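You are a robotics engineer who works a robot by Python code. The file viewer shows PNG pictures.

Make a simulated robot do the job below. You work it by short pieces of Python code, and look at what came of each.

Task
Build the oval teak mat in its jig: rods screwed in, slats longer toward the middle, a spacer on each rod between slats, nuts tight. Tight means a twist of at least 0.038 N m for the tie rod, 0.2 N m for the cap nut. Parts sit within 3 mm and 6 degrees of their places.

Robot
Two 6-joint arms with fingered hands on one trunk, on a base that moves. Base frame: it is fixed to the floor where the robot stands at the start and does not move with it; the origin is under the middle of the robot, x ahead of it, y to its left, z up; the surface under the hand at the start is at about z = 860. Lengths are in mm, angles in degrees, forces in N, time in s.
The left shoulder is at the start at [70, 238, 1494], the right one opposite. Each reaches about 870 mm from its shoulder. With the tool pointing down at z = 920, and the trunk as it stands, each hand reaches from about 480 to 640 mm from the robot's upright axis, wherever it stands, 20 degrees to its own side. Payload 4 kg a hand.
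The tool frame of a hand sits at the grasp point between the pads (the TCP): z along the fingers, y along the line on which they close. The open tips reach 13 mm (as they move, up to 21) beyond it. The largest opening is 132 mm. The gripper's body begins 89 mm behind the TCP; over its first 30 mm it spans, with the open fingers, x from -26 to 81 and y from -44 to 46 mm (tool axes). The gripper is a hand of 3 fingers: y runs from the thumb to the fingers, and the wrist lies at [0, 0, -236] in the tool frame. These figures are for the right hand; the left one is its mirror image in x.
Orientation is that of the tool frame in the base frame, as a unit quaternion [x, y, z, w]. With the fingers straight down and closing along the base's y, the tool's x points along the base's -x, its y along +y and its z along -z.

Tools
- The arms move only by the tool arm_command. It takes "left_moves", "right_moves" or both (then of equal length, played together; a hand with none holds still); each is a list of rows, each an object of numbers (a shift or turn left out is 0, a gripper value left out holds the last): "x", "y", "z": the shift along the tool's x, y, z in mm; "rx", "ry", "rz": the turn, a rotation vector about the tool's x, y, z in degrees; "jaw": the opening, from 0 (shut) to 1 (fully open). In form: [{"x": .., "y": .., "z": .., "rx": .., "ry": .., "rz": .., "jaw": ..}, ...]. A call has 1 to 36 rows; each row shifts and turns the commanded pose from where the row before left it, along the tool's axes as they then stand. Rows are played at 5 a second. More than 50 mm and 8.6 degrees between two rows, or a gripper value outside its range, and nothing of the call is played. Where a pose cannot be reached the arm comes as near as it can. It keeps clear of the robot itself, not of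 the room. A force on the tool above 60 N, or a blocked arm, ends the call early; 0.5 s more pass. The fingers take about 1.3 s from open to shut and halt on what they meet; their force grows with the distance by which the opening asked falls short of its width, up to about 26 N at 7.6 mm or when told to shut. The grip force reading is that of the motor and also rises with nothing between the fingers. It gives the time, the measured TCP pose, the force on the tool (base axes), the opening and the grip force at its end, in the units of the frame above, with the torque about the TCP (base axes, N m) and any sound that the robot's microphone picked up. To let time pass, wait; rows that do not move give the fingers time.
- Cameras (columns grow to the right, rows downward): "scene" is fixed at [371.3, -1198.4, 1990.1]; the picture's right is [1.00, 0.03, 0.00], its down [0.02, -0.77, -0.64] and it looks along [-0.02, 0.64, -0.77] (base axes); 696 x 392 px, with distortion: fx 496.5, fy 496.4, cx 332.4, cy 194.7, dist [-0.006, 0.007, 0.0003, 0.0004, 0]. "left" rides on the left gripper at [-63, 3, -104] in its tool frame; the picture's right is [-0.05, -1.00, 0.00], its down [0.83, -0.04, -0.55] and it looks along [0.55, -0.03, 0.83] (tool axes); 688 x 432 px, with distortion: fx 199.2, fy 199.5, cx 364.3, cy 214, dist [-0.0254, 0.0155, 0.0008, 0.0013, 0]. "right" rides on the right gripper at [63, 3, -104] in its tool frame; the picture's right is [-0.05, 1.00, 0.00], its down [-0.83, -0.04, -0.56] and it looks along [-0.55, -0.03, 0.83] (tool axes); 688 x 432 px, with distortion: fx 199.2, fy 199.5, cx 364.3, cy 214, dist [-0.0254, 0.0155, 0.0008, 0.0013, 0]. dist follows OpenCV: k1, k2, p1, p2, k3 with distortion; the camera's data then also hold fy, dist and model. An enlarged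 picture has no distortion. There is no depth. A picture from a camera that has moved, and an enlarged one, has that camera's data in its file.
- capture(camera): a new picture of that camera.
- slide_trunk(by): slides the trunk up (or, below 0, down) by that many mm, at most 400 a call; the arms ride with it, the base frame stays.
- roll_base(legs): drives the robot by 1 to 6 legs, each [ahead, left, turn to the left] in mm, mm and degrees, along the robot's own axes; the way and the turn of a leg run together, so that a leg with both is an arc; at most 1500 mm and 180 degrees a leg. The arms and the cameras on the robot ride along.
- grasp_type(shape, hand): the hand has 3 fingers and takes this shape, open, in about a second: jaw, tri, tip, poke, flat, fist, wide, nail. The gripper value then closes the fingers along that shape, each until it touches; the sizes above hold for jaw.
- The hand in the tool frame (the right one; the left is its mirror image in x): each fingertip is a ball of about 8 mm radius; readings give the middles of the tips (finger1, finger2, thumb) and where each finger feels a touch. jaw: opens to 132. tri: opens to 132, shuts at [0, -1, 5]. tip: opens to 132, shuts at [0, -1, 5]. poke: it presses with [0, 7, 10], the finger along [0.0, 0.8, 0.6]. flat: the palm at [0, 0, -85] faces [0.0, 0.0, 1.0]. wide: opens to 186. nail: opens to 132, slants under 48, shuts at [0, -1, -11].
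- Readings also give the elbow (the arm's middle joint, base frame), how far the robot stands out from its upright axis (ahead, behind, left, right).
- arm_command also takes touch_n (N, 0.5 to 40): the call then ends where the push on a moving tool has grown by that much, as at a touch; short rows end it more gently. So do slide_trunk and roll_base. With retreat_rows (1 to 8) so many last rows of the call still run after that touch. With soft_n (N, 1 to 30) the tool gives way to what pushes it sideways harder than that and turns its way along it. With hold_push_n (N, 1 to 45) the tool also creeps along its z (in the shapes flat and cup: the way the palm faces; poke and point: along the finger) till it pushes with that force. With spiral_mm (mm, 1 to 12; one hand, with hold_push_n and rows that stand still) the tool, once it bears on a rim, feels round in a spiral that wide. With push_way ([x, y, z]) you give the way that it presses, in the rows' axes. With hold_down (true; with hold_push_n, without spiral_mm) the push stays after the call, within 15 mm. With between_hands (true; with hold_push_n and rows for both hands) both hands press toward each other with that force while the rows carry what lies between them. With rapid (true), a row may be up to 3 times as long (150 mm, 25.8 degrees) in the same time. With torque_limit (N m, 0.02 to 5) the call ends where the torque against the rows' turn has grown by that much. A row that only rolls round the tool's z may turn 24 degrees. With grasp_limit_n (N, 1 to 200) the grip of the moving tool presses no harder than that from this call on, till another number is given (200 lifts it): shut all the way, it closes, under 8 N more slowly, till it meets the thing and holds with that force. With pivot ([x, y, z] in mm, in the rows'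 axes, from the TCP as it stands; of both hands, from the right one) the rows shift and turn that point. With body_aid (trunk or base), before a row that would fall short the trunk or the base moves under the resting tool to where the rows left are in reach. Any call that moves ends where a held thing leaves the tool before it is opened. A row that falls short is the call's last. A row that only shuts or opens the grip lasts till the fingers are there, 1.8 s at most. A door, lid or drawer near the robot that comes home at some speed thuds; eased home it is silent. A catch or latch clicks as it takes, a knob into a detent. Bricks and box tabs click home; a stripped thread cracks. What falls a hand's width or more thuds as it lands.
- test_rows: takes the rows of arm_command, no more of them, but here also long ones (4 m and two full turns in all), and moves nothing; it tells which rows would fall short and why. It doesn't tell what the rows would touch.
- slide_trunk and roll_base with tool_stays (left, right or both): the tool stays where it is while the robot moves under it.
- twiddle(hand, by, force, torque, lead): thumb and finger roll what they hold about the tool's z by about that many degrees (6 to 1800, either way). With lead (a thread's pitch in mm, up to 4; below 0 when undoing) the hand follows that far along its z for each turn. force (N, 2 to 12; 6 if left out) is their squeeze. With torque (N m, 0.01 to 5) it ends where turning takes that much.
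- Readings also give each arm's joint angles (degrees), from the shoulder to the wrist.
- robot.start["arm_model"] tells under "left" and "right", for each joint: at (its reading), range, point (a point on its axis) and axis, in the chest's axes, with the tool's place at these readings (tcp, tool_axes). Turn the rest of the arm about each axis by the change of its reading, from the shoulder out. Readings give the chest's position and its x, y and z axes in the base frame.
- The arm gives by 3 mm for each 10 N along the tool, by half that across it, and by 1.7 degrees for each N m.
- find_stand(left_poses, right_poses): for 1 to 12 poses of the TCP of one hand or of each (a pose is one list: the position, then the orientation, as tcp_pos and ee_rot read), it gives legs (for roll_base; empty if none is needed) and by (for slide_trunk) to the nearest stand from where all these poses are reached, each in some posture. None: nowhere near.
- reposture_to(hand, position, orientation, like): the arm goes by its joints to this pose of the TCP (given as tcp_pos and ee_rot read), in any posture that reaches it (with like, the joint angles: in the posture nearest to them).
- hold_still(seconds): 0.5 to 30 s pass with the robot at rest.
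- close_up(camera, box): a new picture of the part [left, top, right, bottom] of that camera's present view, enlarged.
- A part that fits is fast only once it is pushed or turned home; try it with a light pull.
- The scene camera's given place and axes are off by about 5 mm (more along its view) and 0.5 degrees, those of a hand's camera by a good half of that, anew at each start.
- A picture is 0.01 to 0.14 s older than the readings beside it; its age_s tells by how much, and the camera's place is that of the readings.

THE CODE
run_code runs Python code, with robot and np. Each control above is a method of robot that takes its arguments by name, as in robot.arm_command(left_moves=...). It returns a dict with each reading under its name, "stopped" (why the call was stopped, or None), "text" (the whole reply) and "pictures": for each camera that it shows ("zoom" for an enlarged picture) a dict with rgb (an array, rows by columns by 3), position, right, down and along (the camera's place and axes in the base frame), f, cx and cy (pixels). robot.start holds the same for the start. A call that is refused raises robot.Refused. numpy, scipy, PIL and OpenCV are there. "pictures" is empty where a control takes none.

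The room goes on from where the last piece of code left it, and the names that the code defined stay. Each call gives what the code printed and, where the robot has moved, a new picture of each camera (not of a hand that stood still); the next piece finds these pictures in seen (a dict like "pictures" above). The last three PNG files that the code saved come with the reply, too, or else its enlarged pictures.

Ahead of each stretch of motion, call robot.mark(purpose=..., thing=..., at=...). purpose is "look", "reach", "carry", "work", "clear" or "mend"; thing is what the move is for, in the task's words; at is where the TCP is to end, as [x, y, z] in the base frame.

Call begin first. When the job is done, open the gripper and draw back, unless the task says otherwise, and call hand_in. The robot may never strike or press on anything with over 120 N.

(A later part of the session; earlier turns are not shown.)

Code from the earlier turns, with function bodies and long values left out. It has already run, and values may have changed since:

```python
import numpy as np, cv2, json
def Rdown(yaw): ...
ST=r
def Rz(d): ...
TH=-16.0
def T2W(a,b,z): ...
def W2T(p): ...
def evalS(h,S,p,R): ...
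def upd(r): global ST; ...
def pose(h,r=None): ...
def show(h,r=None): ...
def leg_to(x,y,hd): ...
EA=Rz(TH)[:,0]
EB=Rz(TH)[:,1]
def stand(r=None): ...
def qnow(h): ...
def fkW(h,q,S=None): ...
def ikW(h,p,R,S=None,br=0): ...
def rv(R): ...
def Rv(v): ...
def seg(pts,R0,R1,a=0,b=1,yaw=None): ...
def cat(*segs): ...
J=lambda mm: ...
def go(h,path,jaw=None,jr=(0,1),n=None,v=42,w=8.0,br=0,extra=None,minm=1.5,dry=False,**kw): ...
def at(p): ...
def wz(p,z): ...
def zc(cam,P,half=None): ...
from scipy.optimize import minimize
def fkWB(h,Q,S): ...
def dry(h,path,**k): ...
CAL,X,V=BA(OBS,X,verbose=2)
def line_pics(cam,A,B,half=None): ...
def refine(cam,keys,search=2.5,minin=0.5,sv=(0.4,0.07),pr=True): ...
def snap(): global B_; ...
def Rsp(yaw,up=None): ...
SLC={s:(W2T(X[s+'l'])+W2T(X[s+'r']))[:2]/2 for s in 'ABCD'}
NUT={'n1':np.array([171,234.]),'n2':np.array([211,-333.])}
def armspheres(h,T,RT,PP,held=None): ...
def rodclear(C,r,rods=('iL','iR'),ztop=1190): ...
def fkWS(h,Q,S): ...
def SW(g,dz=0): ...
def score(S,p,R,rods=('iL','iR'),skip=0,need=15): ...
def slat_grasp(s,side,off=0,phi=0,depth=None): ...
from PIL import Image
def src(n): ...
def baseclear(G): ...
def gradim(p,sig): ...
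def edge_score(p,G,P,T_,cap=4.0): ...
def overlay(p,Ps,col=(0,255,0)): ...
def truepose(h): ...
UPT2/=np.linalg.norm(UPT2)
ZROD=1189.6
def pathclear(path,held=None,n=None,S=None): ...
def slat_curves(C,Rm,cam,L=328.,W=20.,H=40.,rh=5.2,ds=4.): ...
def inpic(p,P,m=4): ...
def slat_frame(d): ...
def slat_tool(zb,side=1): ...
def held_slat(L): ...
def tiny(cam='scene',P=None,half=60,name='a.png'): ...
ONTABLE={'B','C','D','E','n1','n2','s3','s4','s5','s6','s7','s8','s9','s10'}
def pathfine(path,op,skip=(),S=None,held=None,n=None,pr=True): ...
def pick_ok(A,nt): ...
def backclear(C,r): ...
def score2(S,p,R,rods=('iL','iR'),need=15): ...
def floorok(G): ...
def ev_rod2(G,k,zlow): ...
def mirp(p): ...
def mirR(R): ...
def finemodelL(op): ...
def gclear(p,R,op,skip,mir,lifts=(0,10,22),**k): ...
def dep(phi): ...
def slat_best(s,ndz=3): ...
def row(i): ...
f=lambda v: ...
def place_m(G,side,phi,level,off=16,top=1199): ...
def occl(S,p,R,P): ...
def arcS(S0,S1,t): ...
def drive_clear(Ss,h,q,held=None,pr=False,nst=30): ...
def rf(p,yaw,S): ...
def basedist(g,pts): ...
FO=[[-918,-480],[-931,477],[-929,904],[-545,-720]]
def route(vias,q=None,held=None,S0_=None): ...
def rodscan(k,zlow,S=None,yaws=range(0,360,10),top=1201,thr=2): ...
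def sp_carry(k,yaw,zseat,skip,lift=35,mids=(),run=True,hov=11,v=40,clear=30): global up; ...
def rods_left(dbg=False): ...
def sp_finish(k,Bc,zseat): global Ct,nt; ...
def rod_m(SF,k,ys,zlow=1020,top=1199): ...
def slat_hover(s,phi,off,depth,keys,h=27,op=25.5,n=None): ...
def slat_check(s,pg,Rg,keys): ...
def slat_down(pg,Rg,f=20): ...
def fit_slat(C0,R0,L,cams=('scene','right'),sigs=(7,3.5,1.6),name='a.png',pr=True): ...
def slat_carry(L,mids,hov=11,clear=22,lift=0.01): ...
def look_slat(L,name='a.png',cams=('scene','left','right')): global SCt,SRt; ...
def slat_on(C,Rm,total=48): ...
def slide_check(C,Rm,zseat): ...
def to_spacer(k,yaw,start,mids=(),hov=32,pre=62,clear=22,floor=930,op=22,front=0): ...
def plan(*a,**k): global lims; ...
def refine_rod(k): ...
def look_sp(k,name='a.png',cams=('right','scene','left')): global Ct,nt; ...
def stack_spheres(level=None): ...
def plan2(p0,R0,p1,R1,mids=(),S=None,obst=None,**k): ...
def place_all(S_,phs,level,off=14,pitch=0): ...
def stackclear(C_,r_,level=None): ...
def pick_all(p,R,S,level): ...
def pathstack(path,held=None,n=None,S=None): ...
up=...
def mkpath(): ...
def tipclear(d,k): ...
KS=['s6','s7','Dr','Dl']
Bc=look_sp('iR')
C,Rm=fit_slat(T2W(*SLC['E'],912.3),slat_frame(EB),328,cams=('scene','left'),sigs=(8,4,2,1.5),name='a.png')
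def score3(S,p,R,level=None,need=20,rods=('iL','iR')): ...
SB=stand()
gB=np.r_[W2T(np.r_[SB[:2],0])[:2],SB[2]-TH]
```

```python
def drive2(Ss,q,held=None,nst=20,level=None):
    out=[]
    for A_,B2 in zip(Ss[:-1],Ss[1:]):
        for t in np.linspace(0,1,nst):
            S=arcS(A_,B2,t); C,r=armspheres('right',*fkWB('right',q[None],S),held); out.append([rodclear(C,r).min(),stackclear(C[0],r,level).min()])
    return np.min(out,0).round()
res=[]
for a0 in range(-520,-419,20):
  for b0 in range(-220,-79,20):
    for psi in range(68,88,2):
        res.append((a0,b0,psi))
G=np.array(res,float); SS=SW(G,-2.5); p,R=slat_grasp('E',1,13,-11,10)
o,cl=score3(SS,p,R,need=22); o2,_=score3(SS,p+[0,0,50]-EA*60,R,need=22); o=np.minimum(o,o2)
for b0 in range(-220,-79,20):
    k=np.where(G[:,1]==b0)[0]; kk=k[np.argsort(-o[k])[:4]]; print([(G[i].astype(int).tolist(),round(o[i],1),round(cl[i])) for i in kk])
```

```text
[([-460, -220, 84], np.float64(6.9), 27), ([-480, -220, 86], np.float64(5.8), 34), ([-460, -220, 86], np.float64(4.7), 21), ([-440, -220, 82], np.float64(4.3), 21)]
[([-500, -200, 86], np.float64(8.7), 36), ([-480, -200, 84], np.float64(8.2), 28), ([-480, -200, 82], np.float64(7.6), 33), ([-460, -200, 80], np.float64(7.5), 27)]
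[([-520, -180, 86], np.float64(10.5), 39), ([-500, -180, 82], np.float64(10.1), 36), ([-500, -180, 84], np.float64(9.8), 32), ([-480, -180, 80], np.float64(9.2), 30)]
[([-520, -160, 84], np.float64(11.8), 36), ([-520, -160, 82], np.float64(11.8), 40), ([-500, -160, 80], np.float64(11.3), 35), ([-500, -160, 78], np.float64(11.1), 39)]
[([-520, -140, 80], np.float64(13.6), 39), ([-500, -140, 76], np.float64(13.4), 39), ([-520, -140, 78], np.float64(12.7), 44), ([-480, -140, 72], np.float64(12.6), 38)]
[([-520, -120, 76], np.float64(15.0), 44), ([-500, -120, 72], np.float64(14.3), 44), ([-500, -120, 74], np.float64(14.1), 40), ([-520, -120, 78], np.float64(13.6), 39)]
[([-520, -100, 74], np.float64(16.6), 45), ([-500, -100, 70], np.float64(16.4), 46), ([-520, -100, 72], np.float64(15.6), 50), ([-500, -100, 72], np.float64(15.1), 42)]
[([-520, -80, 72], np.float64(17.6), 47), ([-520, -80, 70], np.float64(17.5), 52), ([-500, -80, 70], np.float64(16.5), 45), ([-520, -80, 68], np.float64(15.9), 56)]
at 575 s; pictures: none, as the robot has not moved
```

```python
SE=SW([-510,-135,76],SB[3])[0]
p0,R0=pose('right'); yh=np.r_[R0[:2,1],0]; yh/=np.linalg.norm(yh); st=-R0[:,2]*30+np.r_[R0[:2,0],0]*22+yh*10
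pgE,RgE=slat_grasp('E',1,13,-11,10)
# robot-frame pose for the drive: part of the way (and turn) toward the grasp
for yawm,Pm in((160,T2W(-85,-75,1110)),(140,T2W(-95,-70,1100)),(120,T2W(-110,-60,1080))):
    Rm_=Rsp(yawm,UPT2); Rm_=Rv(rv(Rdown(yawm)@Rm_.T)*0.5)@Rm_
    qh,mh=ikW('right',Pm,Rm_,SB); print(yawm,qh.round(),round(mh,1),drive2([SB,SE],qh),W2T(fkW('right',qh,SE)[0]).round())
route([[-510,-135,76]],q=qh)
print(leg_to(*SE[:3]))
```

```text
160 [  11.   -7.  114.  -19. -117.  -20.] -2.3 [64. 72.] [-155.  252. 1110.]
140 [  13.  -10.  109.  -25. -117.   -1.] -2.5 [73. 66.] [-165.  257. 1100.]
120 [  15.  -12.  101.  -27. -117.   21.] -2.9 [79. 62.] [-179.  267. 1080.]
[[-510, -135, 76]] floor [177. 436. 817.  41.] right [ 79. 384.  62.  94.   1.] left [524. 810. 517.  94.   1.]
[300.3, 146.5, 0.0]
at 575 s; pictures: none, as the robot has not moved
```

```python
for yawm,Pm in((205,T2W(-55,-108,1112)),(195,T2W(-55,-100,1105)),(185,T2W(-55,-95,1100))):
    Rm_=Rsp(yawm,up); qh,mh=ikW('right',Pm,Rm_,SB); print(yawm,qh.round(),round(mh,1),drive2([SB,SE],qh),W2T(fkW('right',qh,SE)[0]).round())
Pm,Rm_=T2W(-55,-103,1108),Rsp(200,up); qh,mh=ikW('right',Pm,Rm_,SB); pe,Re=fkW('right',qh,SE)
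path2=cat(plan2(pe,Re,pgE+[0,0,55],RgE,[T2W(-70,290,1020)],S=SE,clear=35,floor=940),seg([pgE+[0,0,55],pgE+[0,0,30]],RgE,RgE)); ps=pathclear(path2,S=SE); pathstack(path2,S=SE); pathfine(path2,24,S=SE)
```

```text
205 [  -7.   13.  131.    6. -100.  -50.] 13.0 [26. 42.] [-125.  219. 1112.]
195 [  -5.    4.  128.   -5. -101.  -48.] 13.9 [32. 39.] [-125.  227. 1105.]
185 [  -3.   -2.  125.  -15. -101.  -43.] 7.7 [38. 39.] [-125.  232. 1100.]
   plan len 185 rot 132 floor 21.2 back 258 obst 39.0 zmax 1108 m 10.5 cost 16.5
   plan len 185 rot 132 floor 21.2 back 258 obst 39.0 zmax 1108 m 10.5 cost 16.5
right 20 rows; min margin 10.5 at 7 [   7.   11.  105.    4. -104.    2.] max joint step 7.2 end [ 27.  18.  54.  26. -87.  64.]
rod clear [131. 132. 134. 137. 139. 131. 124. 116. 109. 101.  92.  83.  74.  66.  58.  50.  43.  35.  34.  36.]
tcp [[-122, 225, 1105], [-113, 232, 1089], [-102, 240, 1072], [-92, 248, 1056], [-81, 256, 1039], [-71, 264, 1022], [-61, 271, 1005], [-50, 279, 989], [-40, 286, 973], [-33, 291, 950]]
stack clear [93. 90. 87. 85. 84. 84. 85. 86. 87. 89. 84. 78. 73. 70. 67. 66. 66. 67. 67. 67.]
stack:97 stack:95 stack:92 stack:90 stack:89 stack:88 stack:87 stack:87 stack:86 stack:87 stack:87 stack:88 stack:89 stack:90 stack:90 stack:86 stack:82 stack:78 stack:75 stack:73 stack:70 E:67 E:62 E:56 E:50 E:44 E:39 E:34 E:18 E:11
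at 575 s; pictures: none, as the robot has not moved
```

```python
robot.mark(purpose='clear',thing='spacer',at=at(T2W(-58,-102,1107)))
r=upd(robot.arm_command(right_moves=[{'jaw':J(23.5)}])); show('right')
print(tipclear(st,'iR'))
assert min(tipclear(st,'iR'))>2.5
Pm,Rm_=T2W(-58,-102,1107),Rsp(198,up); p0,R0=pose('right'); pa=p0+st
path=cat(seg([p0,pa],R0,R0),seg([pa,pa+st*0.3,Pm],R0,Rm_)); ps=pathclear(path,n=6); pathfine(path,22)
r=go('right',path,n=6); assert r['stopped'] is None
print(drive2([stand(),SE],qnow('right')))
assert drive2([stand(),SE],qnow('right')).min()>25
robot.mark(purpose='reach',thing='slat',at=at(pgE))
r=upd(robot.roll_base(legs=[leg_to(*SE[:3])])); S=stand(); print(r['stopped'],r.get('cut short'),W2T(np.r_[S[:2],0]).round(1),S[2]-TH,S[3]); show('right')
snap(); tiny('right',pgE,200)
```

```text
right t 575.7 stop: None p [ 377.9 -412.9 1090.7] T [   3.9  -90.3 1090.7] z [ 0.249  0.334 -0.909] x [-0.788 -0.475 -0.391] 
   F [0.2, -0.3, -1.0] M [0.03, 0.03, 0.03] open 22.1 grip 0.0 tips [[11.7, 19.1, 5.7], [-11.6, 18.0, 5.6], [-0.3, -19.6, 4.3]] q [-5.4, 30.4, 0.0, 121.2, 23.3, -88.3, -48.2]
    {'left_mean force': [-0.2, -0.25, 0.0], 'right_mean force': [-0.06, -0.1, 0.02], "right joints allow a turn about the tool's z of": [220.0, -120.0]}
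[8.7, 8.9, 5.3]
right 6 rows; min margin 13.1 at 3 [  -6.   18.  131.   10. -100.  -45.] max joint step 9.7 end [  -6.    6.  129.   -3. -100.  -49.]
rod clear [-12.   4.  17.  28.  38.  43.]
tcp [[-3, -95, 1097], [-27, -112, 1120], [-51, -105, 1111]]
stack:6 stack:7 stack:9 stack:11 stack:14 stack:16 stack:19 stack:21 stack:24 stack:26 stack:29 stack:31 stack:31 stack:32 stack:32 stack:33 stack:33 stack:33 stack:33 stack:33 stack:33 stack:33 stack:34 stack:34 stack:34 stack:35 stack:35 stack:36 stack:37 stack:38
right 6 rows; min margin 13.1 at 3 [  -6.   18.  131.   10. -100.  -45.] max joint step 9.7 end [  -6.    6.  129.   -3. -100.  -49.]
right t 577.5 stop: None p [ 315.2 -406.7 1107.3] T [ -58.  -101.6 1107.3] z [ 0.322  0.268 -0.908] x [-0.876 -0.28  -0.393] 
   F [-1.2, -0.4, 0.2] M [0.02, 0.05, 0.0] open 22.4 grip 0.0 tips [[11.7, 19.1, 5.7], [-12.3, 19.4, 4.5], [-0.3, -19.6, 4.3]] q [-5.2, 5.0, 0.0, 129.3, -4.0, -100.9, -49.7]
    {"right joints allow a turn about the tool's z of": [220.0, -120.0]}
   err [-0.   0.4  0.3] [ 0.02 -0.15 -0.32]
[33. 44.]
None None [-507.3 -142.7    0. ] 75.8 -2.900000000000091
right t 580.3 stop: None p [ 336.2  -82.8 1106.9] T [-127.1  215.5 1106.9] z [ 0.322  0.268 -0.908] x [-0.876 -0.28  -0.393] 
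   F [-0.2, 0.6, 0.2] M [-0.01, 0.02, -0.01] open 22.4 grip 0.0 tips [[11.7, 19.1, 5.7], [-12.3, 19.4, 4.5], [-0.3, -19.6, 4.3]] q [-5.2, 5.1, 0.0, 129.2, -3.9, -100.8, -49.6]
at 580 s; pictures: scene, right, left, a.png
```

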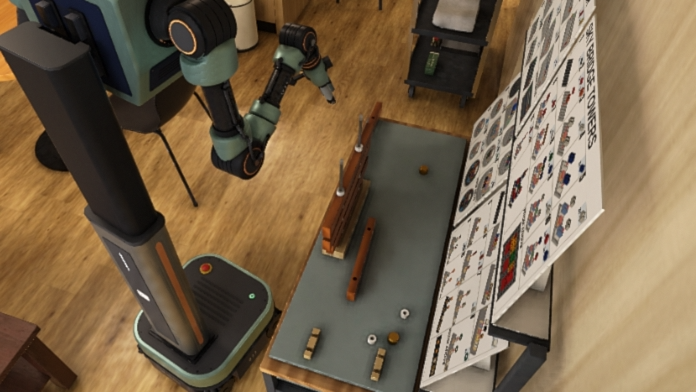

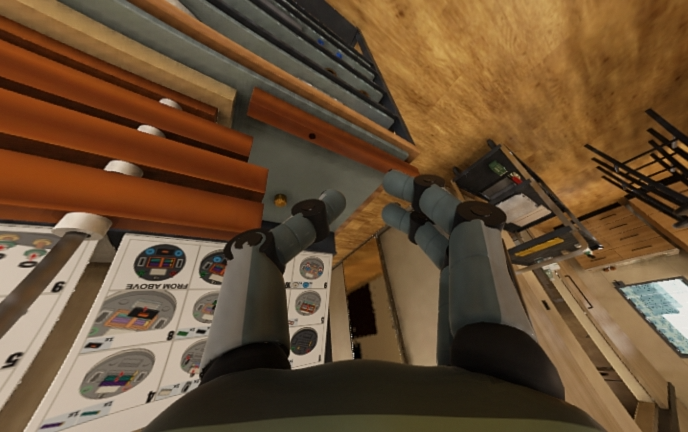

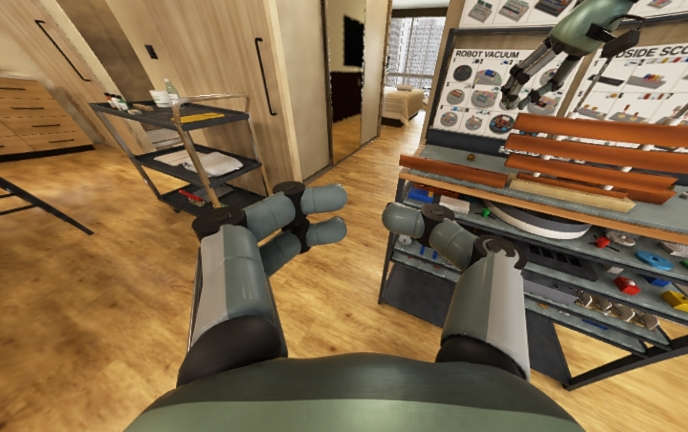

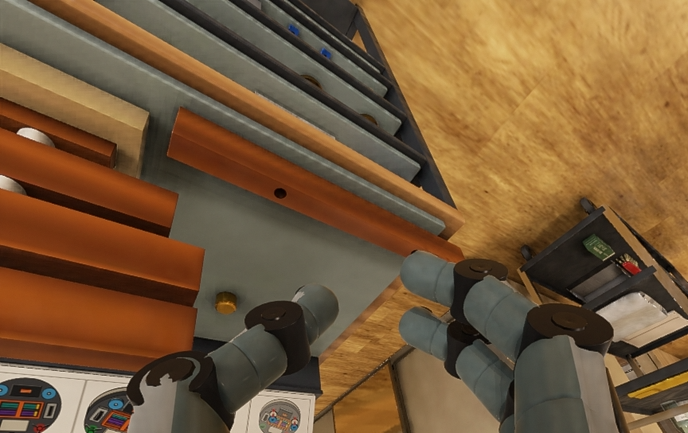

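```python
def fit_slat_flat(C0,d0,L,cams,sigs=(7,3.5,1.6),name='a.png'):
    R0=slat_frame(d0); ps=[]
    for c in cams: ps+=line_pics(c,C0-R0[:,0]*L/2-R0[:,2]*10,C0+R0[:,0]*L/2-R0[:,2]*10,70 if c=='right' else None)
    z=np.zeros(3); mk=lambda z:(C0+R0@[z[0],z[1],0],Rz(z[2]*0.5)@R0)
    for s in sigs:
        GG=[gradim(p,s) for p in ps]; Cc,Rc=mk(z); base=[]
        for p in ps:
            P,T_=slat_curves(Cc,Rc,p['position'],L); k=inpic(p,P,10); base.append(((P[k]-Cc)@Rc,T_[k]@Rc))
        N=sum(len(b[0]) for b in base)
        def f(z):
            C,Rm=mk(z); return -sum(edge_score(p,G,C+b[0]@Rm.T,b[1]@Rm.T).sum() for p,G,b in zip(ps,GG,base) if len(b[0]))/N
        o=minimize(f,z,method='Nelder-Mead',options=dict(xatol=.01,fatol=1e-5,maxfev=600,initial_simplex=z+np.vstack([np.zeros(3),0.25*s*np.eye(3)]))); z=o.x
    C,Rm=mk(z); print(cams,W2T(C).round(2),(Rz(-TH)@Rm[:,0]).round(4),'sc %.2f'%-o.fun)
    if name:
        ims=[cv2.resize(overlay(p,(lambda P:P[inpic(p,P)])(slat_curves(C,Rm,p['position'],L)[0])),(516,324)) for p in ps[:9]]
        while len(ims)%3: ims.append(ims[0]*0)
        Image.fromarray(np.vstack([np.hstack(ims[i:i+3]) for i in range(0,len(ims),3)])).save(name)
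    return C,Rm
snap(); refine('scene',KS,pr=False)
C,Rm=fit_slat_flat(T2W(-35,304,912.3),EB,328,('right',),name=None)
C,Rm=fit_slat_flat(C,Rm[:,0],328,('right','scene'),sigs=(3,1.5))
```

```text
('right',) [-32.27 303.87 912.3 ] [0.0098 1.     0.    ] sc 2.15
('right', 'scene') [-32.44 303.92 912.3 ] [0.0067 1.     0.    ] sc 2.00
at 580 s; pictures: a.png
```

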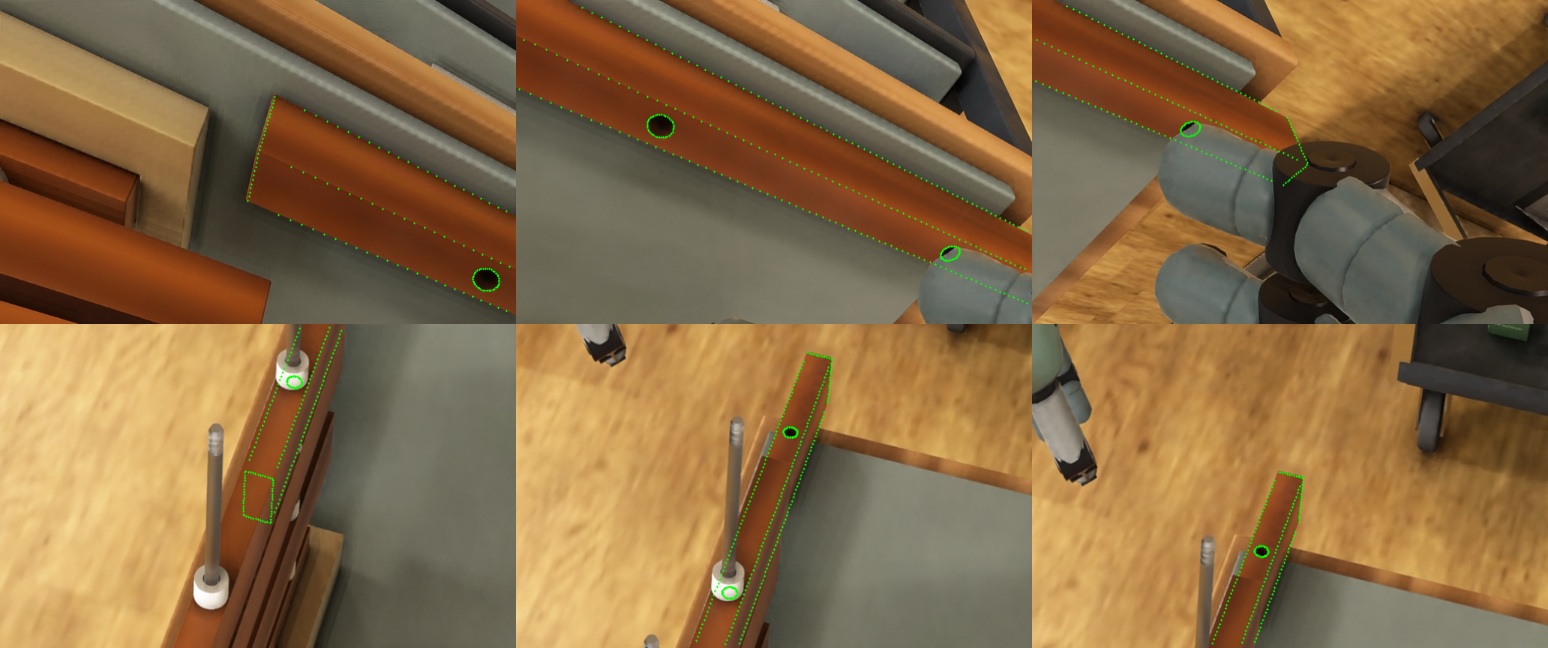

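```python
SLC['E']=(-32.4,303.9); DE=Rz(TH)@np.array([0.008,1,0]); DE/=np.linalg.norm(DE)
def slat_dir(s):
    if s=='E': return DE
    d=X[s+'l']-X[s+'r']; return d/np.linalg.norm(d)
pgE,RgE=slat_grasp('E',1,13,-11,10); pe,Re=pose('right')
path=cat(plan2(pe,Re,pgE+[0,0,50],RgE,[],clear=35,floor=935),seg([pgE+[0,0,50],pgE+[0,0,27]],RgE,RgE)); ps=pathclear(path); pathstack(path); assert dry('right',path)
r=go('right',path,jaw=(22.4,29),jr=(0.3,0.35),v=36,extra=[{}])
snap(); pt,Rt=truepose('right'); C,Rm=fit_slat_flat(T2W(*SLC['E'],912.3),DE,328,('right',),sigs=(4,2,1.5))
nn=np.cross(Rm[:,0],[0,0,1.]); print('tips across',np.round([(pt+Rt@np.array(t)-C)@nn for t in ST['right_fingertips']],1),(Rz(-TH)@(pt-pgE)).round(1))
```

```text
plan len 193 rot 130 floor 21.6 back 255 obst 38.7 zmax 1107 m 10.3 cost 16.3
right 19 rows; min margin 10.3 at 7 [   9.    9.  103.    2. -105.    5.] max joint step 7.8 end [ 29.  17.  51.  25. -86.  64.]
rod clear [128. 130. 132. 135. 139. 135. 126. 117. 108.  99.  88.  78.  69.  60.  51.  43.  36.  34.  37.]
tcp [[-125, 217, 1103], [-114, 226, 1087], [-102, 235, 1068], [-91, 244, 1050], [-79, 253, 1032], [-68, 263, 1014], [-56, 272, 996], [-45, 280, 978], [-34, 289, 961], [-32, 291, 934]]
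stack clear [95. 92. 88. 86. 85. 85. 85. 86. 87. 83. 76. 71. 67. 64. 64. 64. 66. 67. 67.]
every row is in reach
right 19 rows; min margin 10.3 at 7 [   9.    9.  103.    2. -105.    5.] max joint step 7.8 end [ 29.  17.  51.  25. -86.  64.]
right t 584.7 stop: None p [447.3 -36.4 934.9] T [-33.1 290.7 934.9] z [-0.185  0.051 -0.981] x [ 0.285  0.959 -0.004] 
   F [-0.6, 0.5, 0.6] M [0.0, 0.0, 0.01] open 28.2 grip 0.1 tips [[11.9, 22.6, 5.9], [-12.6, 21.9, 5.9], [-0.1, -22.6, 4.4]] q [29.8, 17.6, 0.0, 50.4, 25.4, -86.4, 64.2]
    {"right joints allow a turn about the tool's z of": [100.0, -230.0]}
   err [-1.5 -0.2  1.2] [-0.21  0.04 -0.1 ]
('right',) [-34.24 305.59 912.3 ] [0.0116 0.9999 0.    ] sc 2.60
tips across [ 21.6  20.9 -22.5] [-2.2  0.1 27.3]
at 585 s; pictures: scene, right, a.png
```

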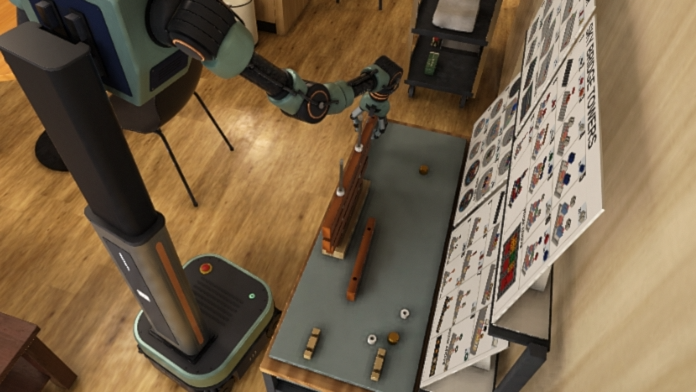

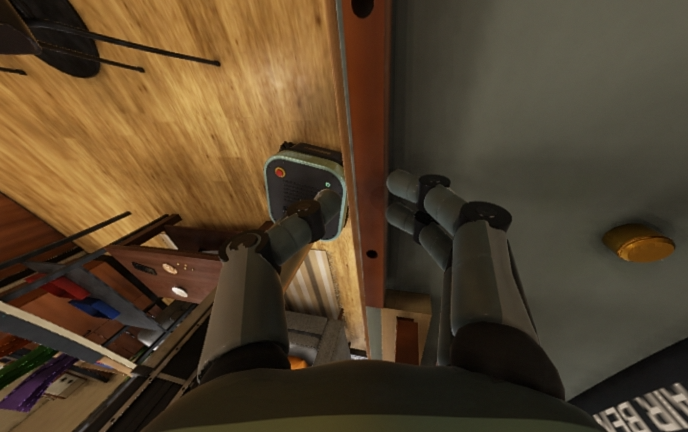

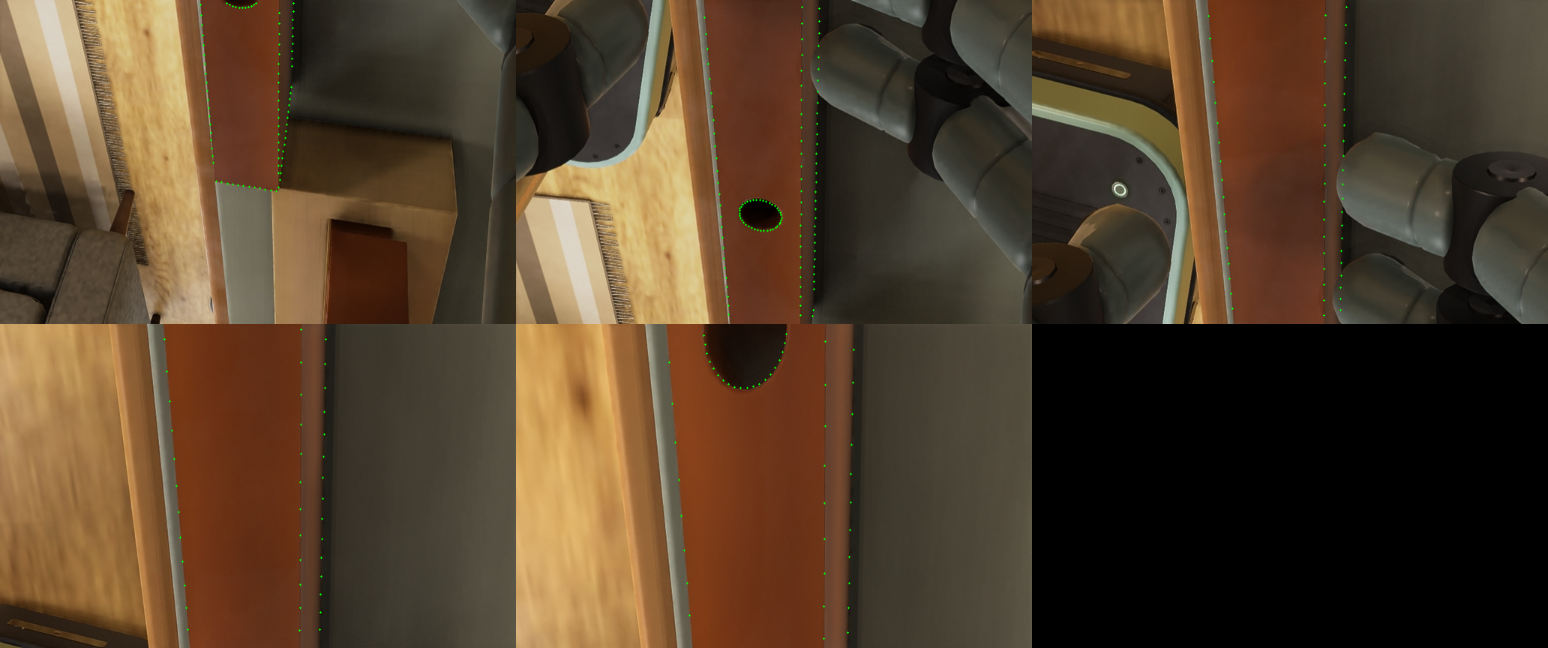

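```python
SLC['E']=tuple(W2T(C)[:2]); DE=Rm[:,0].copy()
pgE,RgE=slat_grasp('E',1,13,-11,10.5)
ok=slat_down(pgE,RgE,24)
if ok:
    snap(); pt,Rt=truepose('right'); C,Rm=fit_slat(wz(T2W(*SLC['E'],0),912.3),slat_frame(slat_dir('E')),328,cams=('right',),sigs=(4,2.5,1.5),name=None)
    SCt=Rt.T@(C-pt); SRt=Rt.T@Rm; print(SCt,rv(SRt@np.diag([1,-1,-1])))
    Image.fromarray(np.hstack([zc('right',T2W(*NUT['n1'],882),40)['rgb'],zc('scene',T2W(*NUT['n1'],882),15)['rgb'][:432] if zc('scene',T2W(*NUT['n1'],882),15)['rgb'].shape[0]>=432 else cv2.resize(zc('scene',T2W(*NUT['n1'],882),15)['rgb'],(688,432))])).save('a.png')
```

```text
right t 586.3 stop: None p [450.1 -35.3 905.7] T [-30.7 292.6 905.7] z [-0.179  0.05  -0.983] x [ 0.284  0.959 -0.003] 
   F [0.2, -0.2, -0.2] M [0.0, 0.01, -0.02] open 28.2 grip 0.1 tips [[11.9, 22.6, 5.9], [-12.6, 21.9, 5.9], [-0.1, -22.6, 4.4]] q [32.9, 16.5, 0.0, 40.3, 24.0, -79.7, 61.4]
    {"right joints allow a turn about the tool's z of": [110.0, -230.0]}
right t 587.9 stop: None p [450.3 -35.4 905.6] T [-30.5 292.5 905.6] z [-0.176  0.053 -0.983] x [0.284 0.959 0.   ] 
   F [0.5, 0.4, -0.4] M [0.02, -0.06, -0.02] open 15.8 grip 24.1 tips [[11.7, 14.5, 5.1], [-12.3, 15.2, 4.2], [-0.5, -15.6, 3.4]] q [32.8, 16.5, 0.0, 40.5, 23.9, -79.6, 61.5]
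    {'left_mean force': [0.09, 0.05, 0.04], 'right_mean force': [0.24, -0.04, 0.3], 'right_touch': [[12.5, 9.6, 5.7], [-10.9, 10.5, 5.9], [-0.4, -10.8, 3.1]], "right joints allow a turn about the tool's z of": [110.0, -230.0]}
slat top centre [-33.74 306.2  914.02] turn (about a,b,z) [-0.12 -0.38 -0.55] moved [ 0.61 -0.5   1.72 -0.19  0.23  0.09  0.09] sc 1.56 6
[14.94169419 -4.86190149 -7.49923545] [-11.07962876  -0.12015265   0.1134051 ]
Traceback (most recent call last):
  File "code260", line 7, in <module>
    Image.fromarray(np.hstack([zc('right',T2W(*NUT['n1'],882),40)['rgb'],zc('scene',T2W(*NUT['n1'],882),15)['rgb'][:432] if zc('scene',T2W(*NUT['n1'],882),15)['rgb'].shape[0]>=432 else cv2.resize(zc('scene',T2W(*NUT['n1'],882),15)['rgb'],(688,432))])).save('a.png')
                    ~~~~~~~~~^^^^^^^^^^^^^^^^^^^^^^^^^^^^^^^^^^^^^^^^^^^^^^^^^^^^^^^^^^^^^^^^^^^^^^^^^^^^^^^^^^^^^^^^^^^^^^^^^^^^^^^^^^^^^^^^^^^^^^^^^^^^^^^^^^^^^^^^^^^^^^^^^^^^^^^^^^^^^^^^^^^^^^^^^^^^^^^^^^^^^^^^^^^^^^^^^^^^^^^^^^^^^^^^^^^^^^^^^^^^^
ValueError: all the input array dimensions except for the concatenation axis must match exactly, but along dimension 0, the array at index 0 has size 433 and the array at index 1 has size 432
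at 588 s; pictures: scene, right, 4248_zoom.png, 4249_zoom.png, 4250_zoom.png
```

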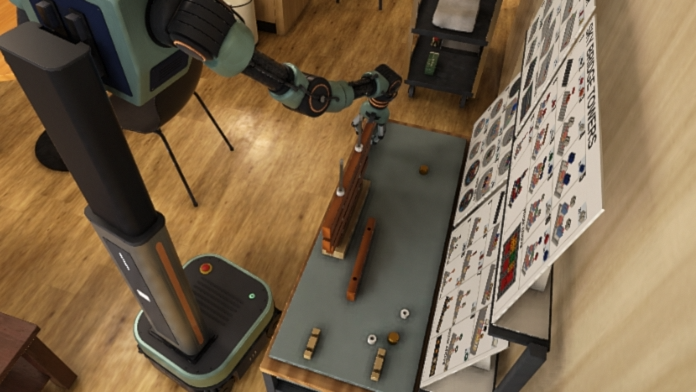

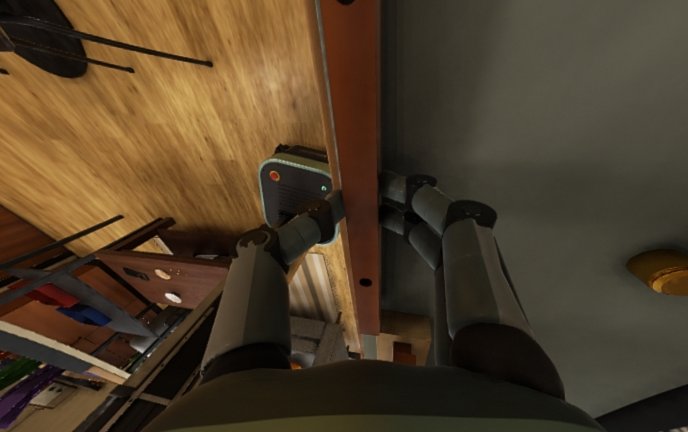

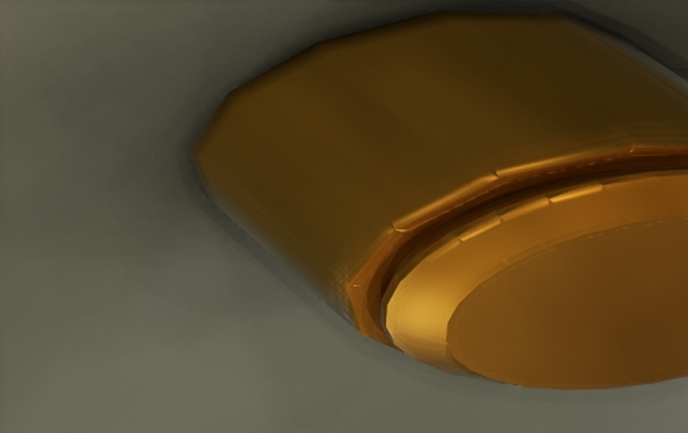

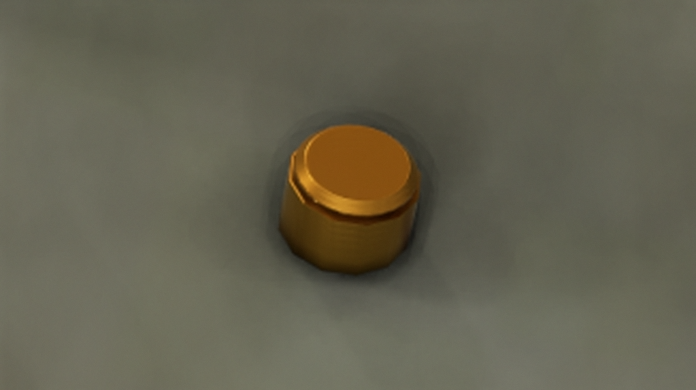

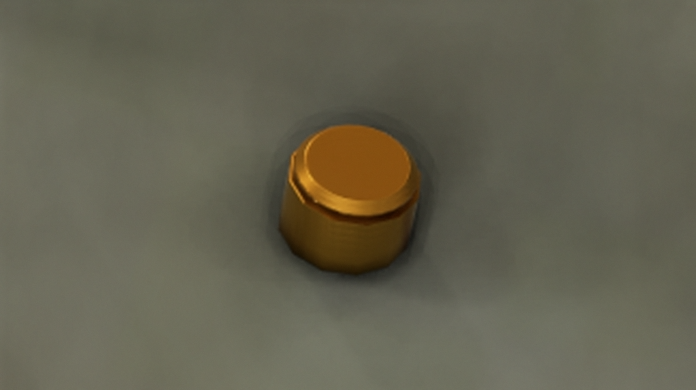

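```python
SCt=np.array([13.5,-1.5,-6.3]); SRt=Rv([-8,0,0])@np.diag([1,-1,-1.])
C,Rm=fit_slat(pt+Rt@SCt,Rt@SRt,328,cams=('right',),sigs=(5,2.5,1.5),name='a.png')
SCt=Rt.T@(C-pt); SRt=Rt.T@Rm; print(SCt,rv(SRt@np.diag([1,-1,-1])))
SE=stand(); SA=SW([-440,-461,90],SE[3])[0]; HS=held_slat(328)
for da,db,z in((-60,0,60),(-80,-20,100),(-100,-40,150),(-100,-60,200),(-60,-80,250),(0,-110,340),(60,-130,345)):
    p=pt+EA*da+EB*db+[0,0,z]; qh,mh=ikW('right',p,Rt); print((da,db,z),qh.round(),round(mh,1),drive2([SE,SA],qh,HS),W2T(fkW('right',qh,SA)[0]).round())
```

```text
slat top centre [-31.33 304.13 912.53] turn (about a,b,z) [-0.17  3.44 -0.53] moved [-0.61  0.67  0.28  0.37  0.41 -0.18  0.02] sc 2.75 6
[12.89384116 -2.20686006 -6.48719761] [-7.25605844 -0.19946568  0.10543572]
(-60, 0, 60) [ 22.  13.  69.  22. -95.  72.] 19.9 [42. 43.] [-142.   62.  966.]
(-80, -20, 100) [  18.   13.   83.   24. -104.   77.] 11.3 [63. 55.] [-157.   38. 1006.]
(-100, -40, 150) [  15.   14.   96.   26. -113.   82.] 2.0 [85. 69.] [-171.   13. 1056.]
(-100, -60, 200) [  15.   18.  106.   32. -121.   88.] -5.7 [77. 86.] [-166.   -6. 1106.]
(-60, -80, 250) [  17.   30.  109.   48. -123.   95.] -7.7 [29. 86.] [-123.  -16. 1156.]
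(0, -110, 340) [  22.   51.  109.   72. -122.  101.] -6.8 [ 29. 139.] [ -57.  -30. 1246.]
(60, -130, 345) [  18.   64.  103.   80. -113.   93.] 2.0 [ 21. 142.] [   6.  -35. 1251.]
at 588 s; pictures: a.png
```

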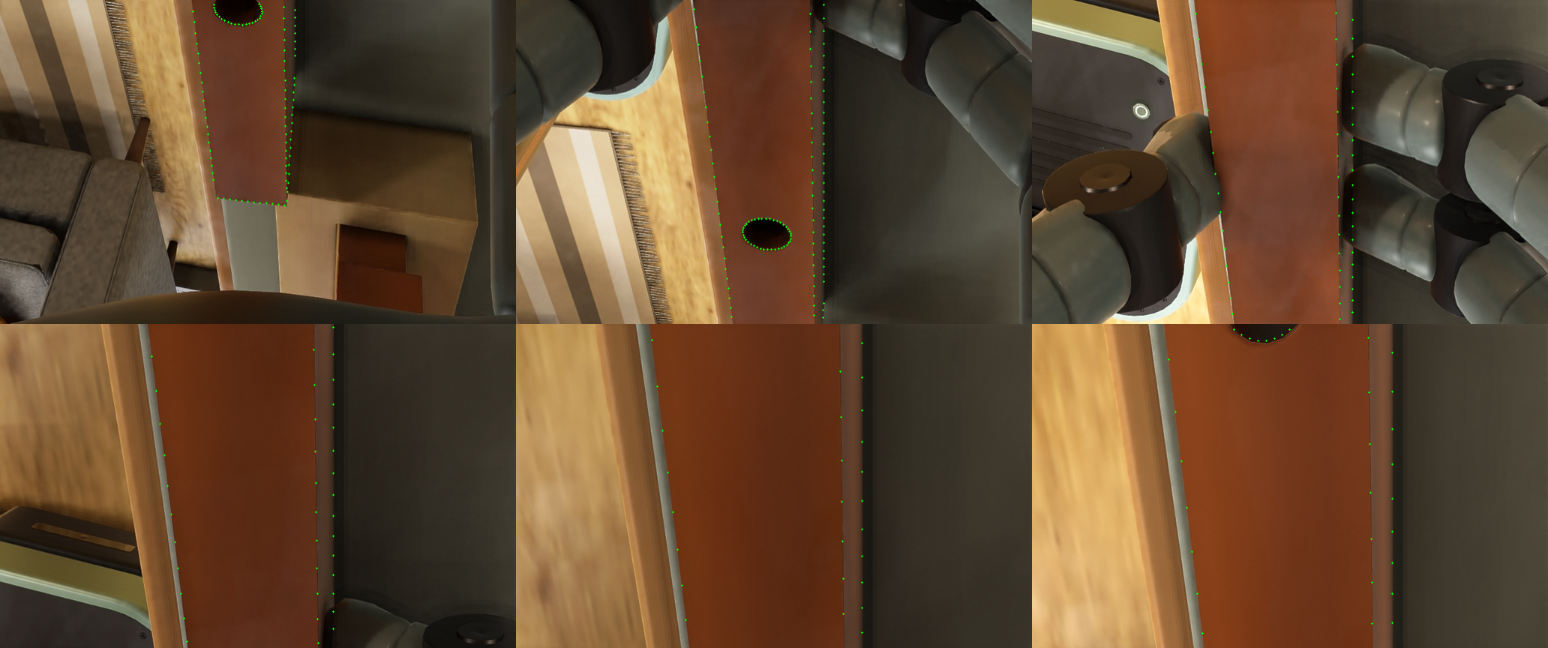

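```python
ONTABLE.discard('E')
p0,R0=pose('right'); Pm=p0-EA*45-EB*25+[0,0,120]; Rm_=Rz(-14)@Rv(DE*-5)@R0
qh,mh=ikW('right',Pm,Rm_); print(qh.round(),mh.round(1),drive2([SE,SA],qh,HS),Rz(-TH)@Rm_[:,2]); pa_,Ra_=fkW('right',qh,SA); print(W2T(pa_).round())
path1=cat(seg([p0,p0+[0,0,12]],R0,R0),seg([p0+[0,0,12],p0-EA*35+[0,0,45],Pm],R0,Rm_)); ps=pathclear(path1,HS,n=8); pathstack(path1,HS,n=8)
print([(W2T(p+R@(SCt+SRt@[-164,0,-40])).round().tolist()) for p,R in ps])
p1,R1=slat_tool(ZROD+11)
path2=plan2(pa_,Ra_,p1,R1,[T2W(-80,0,1200)],S=SA,held=HS,clear=24,ends=(0.02,0.85)); ps=pathclear(path2,HS,S=SA); pathstack(path2,HS,S=SA)
print([(Rz(-TH)@R[:,2]).round(2).tolist() for p,R in ps])
```

```text
[  17.   16.   87.   22. -104.   91.] 10.5 [50. 24.] [-0.0940622   0.02448062 -0.99526529]
[-122.   43. 1026.]
right 8 rows; min margin 10.5 at 7 [  17.   16.   87.   22. -104.   91.] max joint step 9.2 end [  17.   16.   87.   22. -104.   91.]
rod clear [42. 45. 50. 55. 58. 61. 62. 62.]
tcp [[-31, 293, 914], [-52, 289, 946], [-67, 280, 985], [-75, 270, 1019]]
stack clear [15. 20. 36. 50. 56. 62. 57. 55.]
[[-35.0, 141.0, 882.0], [-50.0, 141.0, 895.0], [-69.0, 139.0, 913.0], [-84.0, 136.0, 933.0], [-96.0, 132.0, 953.0], [-106.0, 127.0, 973.0], [-112.0, 123.0, 986.0], [-114.0, 121.0, 993.0]]
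   plan len 306 rot 32 floor 99.0 back 227 obst 24.0 zmax 1260 m 4.7 cost 7.3
   plan len 308 rot 20 floor 99.0 back 227 obst 24.9 zmax 1263 m 4.7 cost 7.3
right 10 rows; min margin 4.7 at 9 [  16.   62.  105.   74. -110.  107.] max joint step 11.9 end [  16.   62.  105.   74. -110.  107.]
rod clear [49. 42. 37. 34. 36. 30. 27. 34. 15.  5.]
tcp [[-117, 41, 1039], [-93, 24, 1100], [-70, 12, 1170], [-45, -7, 1238], [-3, -24, 1245]]
stack clear [ 42.  40.  47.  45.  56.  83. 117. 147. 135. 125.]
[[-0.12, 0.01, -0.99], [-0.11, 0.05, -0.99], [-0.07, 0.1, -0.99], [-0.04, 0.15, -0.99], [-0.04, 0.17, -0.98], [-0.07, 0.16, -0.98], [-0.11, 0.13, -0.99], [-0.16, 0.06, -0.99], [-0.14, 0.02, -0.99], [-0.13, 0.0, -0.99]]
at 588 s; pictures: none, as the robot has not moved
```

```python
Pm=p0-EA*58-EB*22+[0,0,120]
path1=cat(seg([p0,p0+[0,0,12]],R0,R0),seg([p0+[0,0,12],p0-EA*35+[0,0,45],Pm],R0,Rm_))
robot.mark(purpose='carry',thing='slat',at=at(slat_tool(1084.7)[0]))
r=go('right',path1,n=8); assert r['stopped'] is None
snap(); pt,Rt=truepose('right'); C,Rm=fit_slat(pt+Rt@SCt,Rt@SRt,328,cams=('right',),sigs=(5,2.5,1.5),name=None)
SCt=Rt.T@(C-pt); SRt=Rt.T@Rm; print(SCt,rv(SRt@np.diag([1,-1,-1]))); HS=held_slat(328)
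print(drive2([stand(),SA],qnow('right'),HS))
for dg in([0,0,0],[0,0,-1],[0,0,1],[10,0,0],[-10,0,0],[0,10,0],[0,-10,0]):
    S_=SW(np.array([-440,-461,90])+dg,-2.5); print(dg,[score(S_,*slat_tool(z),need=0)[0].round(1) for z in(1201,1084.7)])
tiny('right',pt,150)
```

```text
right 8 rows; min margin 9.9 at 7 [  17.   15.   88.   20. -105.   91.] max joint step 9.3 end [  17.   15.   88.   20. -105.   91.]
right t 589.9 stop: None p [ 386.6  -40.8 1026.4] T [ -90.3  269.8 1026.4] z [-0.086  0.05  -0.995] x [ 0.507  0.862 -0.001] 
   F [-0.6, 0.1, -2.1] M [-0.03, -0.01, 0.03] open 15.8 grip 24.1 tips [[11.7, 14.5, 5.1], [-12.3, 15.2, 4.2], [-0.5, -15.6, 3.4]] q [17.5, 15.1, 0.0, 88.1, 20.9, -105.4, 91.4]
    {'right_touch': [[11.4, 10.2, 5.9], [-11.7, 9.9, 4.9], [0.0, -10.7, 3.6]], "right joints allow a turn about the tool's z of": [80.0, -260.0]}
   err [-1.7 -0.7  0.8] [-0.02  0.13  0.04]
slat top centre [ -87.9   282.41 1033.13] turn (about a,b,z) [ -1.54   0.23 -14.2 ] moved [ 0.25 -0.4  -0.45  0.76  2.78  0.41  0.1 ] sc 2.73 6
[13.13708003 -1.75489598 -6.08919622] [-5.736375   -1.60020105 -0.00690366]
[60. 34.]
[0, 0, 0] [array([6.8]), array([14.2])]
[0, 0, -1] [array([2.4]), array([13.2])]
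[0, 0, 1] [array([6.]), array([12.3])]
[10, 0, 0] [array([5.1]), array([14.7])]
[-10, 0, 0] [array([8.2]), array([13.5])]
[0, 10, 0] [array([6.2]), array([12.6])]
[0, -10, 0] [array([2.9]), array([13.7])]
at 590 s; pictures: scene, right, a.png
```

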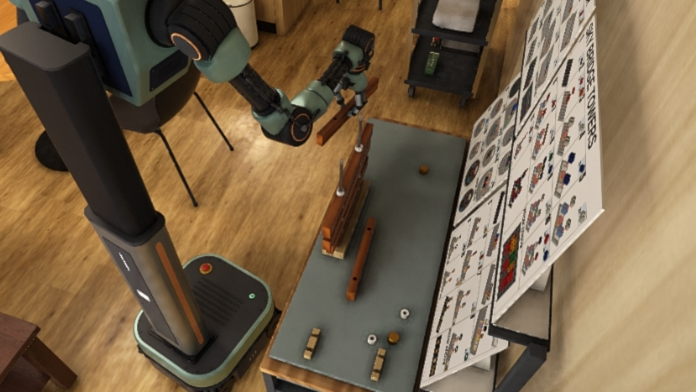

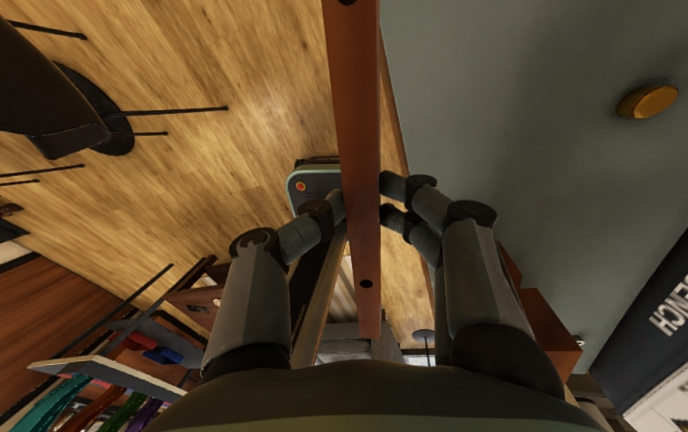

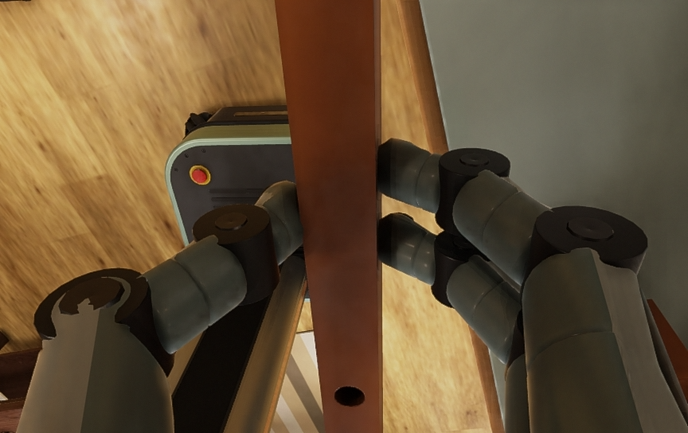

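```python
SA=SW([-444,-459,90],stand()[3])[0]; print(leg_to(*SA[:3])); route([[-444,-459,90]],held=HS)
r=upd(robot.roll_base(legs=[leg_to(*SA[:3])])); S=stand(); print(r['stopped'],r.get('cut short'),W2T(np.r_[S[:2],0]).round(1),S[2]-TH,S[3]); show('right')
C,Rm=look_slat(328)
for z in np.linspace(ZROD+11,1084.7,5):
    sc,q,cl=score(stand()[None],*slat_tool(z),need=0); print(round(z),sc.round(1),q.round(),cl.round())
```

```text
[-306.8, -102.2, 14.2]
[[-444, -459, 90]] floor [176. 444. 825.  26.] right [ 63. 313.  35. 134.   1.] left [628. 871. 600. 134.   1.]
None None [-446.9 -461.4    0. ] 90.0 -2.300000000000182
right t 592.6 stop: None p [ 278.2 -247.6 1027.4] T [-137.5   41.1 1027.4] z [-0.096  0.028 -0.995] x [ 0.28  0.96 -0.  ] 
   F [-0.3, 0.2, -2.9] M [-0.07, 0.04, -0.02] open 15.8 grip 24.1 tips [[11.7, 14.5, 5.1], [-12.3, 15.2, 4.2], [-0.5, -15.6, 3.4]] q [17.4, 15.2, 0.0, 88.1, 21.0, -105.5, 91.4]
    {'right_touch': [[12.3, 10.3, 6.0], [-11.4, 10.2, 6.0], [-0.5, -11.2, 3.3]]}
right no features
left cam turn [-0.002  0.137  0.024] sc 2.38
slat top centre [-138.7    54.19 1033.97] turn (about a,b,z) [-1.1   0.14 -0.23] moved [-0.13 -0.06  0.41  0.   -0.68 -0.06  0.07] sc 2.48 12
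   iL hole bottom - rod top [-140.03   66.4  -197.16] hole top [-139.93   67.18 -157.17]
   iR hole bottom - rod top [-140.66   66.49 -194.08] hole top [-140.56   67.26 -154.09]
   in tool [13.02 -1.74 -6.51] [-5.73 -1.26  0.01]
1201 [6.8] [[  15.   64.  106.   74. -108.  107.]] [63.]
1172 [9.7] [[  11.   63.  105.   72. -105.  106.]] [53.]
1143 [10.9] [[   8.   60.  104.   68. -103.  104.]] [49.]
1114 [12.3] [[   6.   57.  103.   65. -101.  102.]] [49.]
1085 [14.] [[  5.  54. 101.  61. -99. 100.]] [25.]
at 593 s; pictures: scene, right, left, a.png
```

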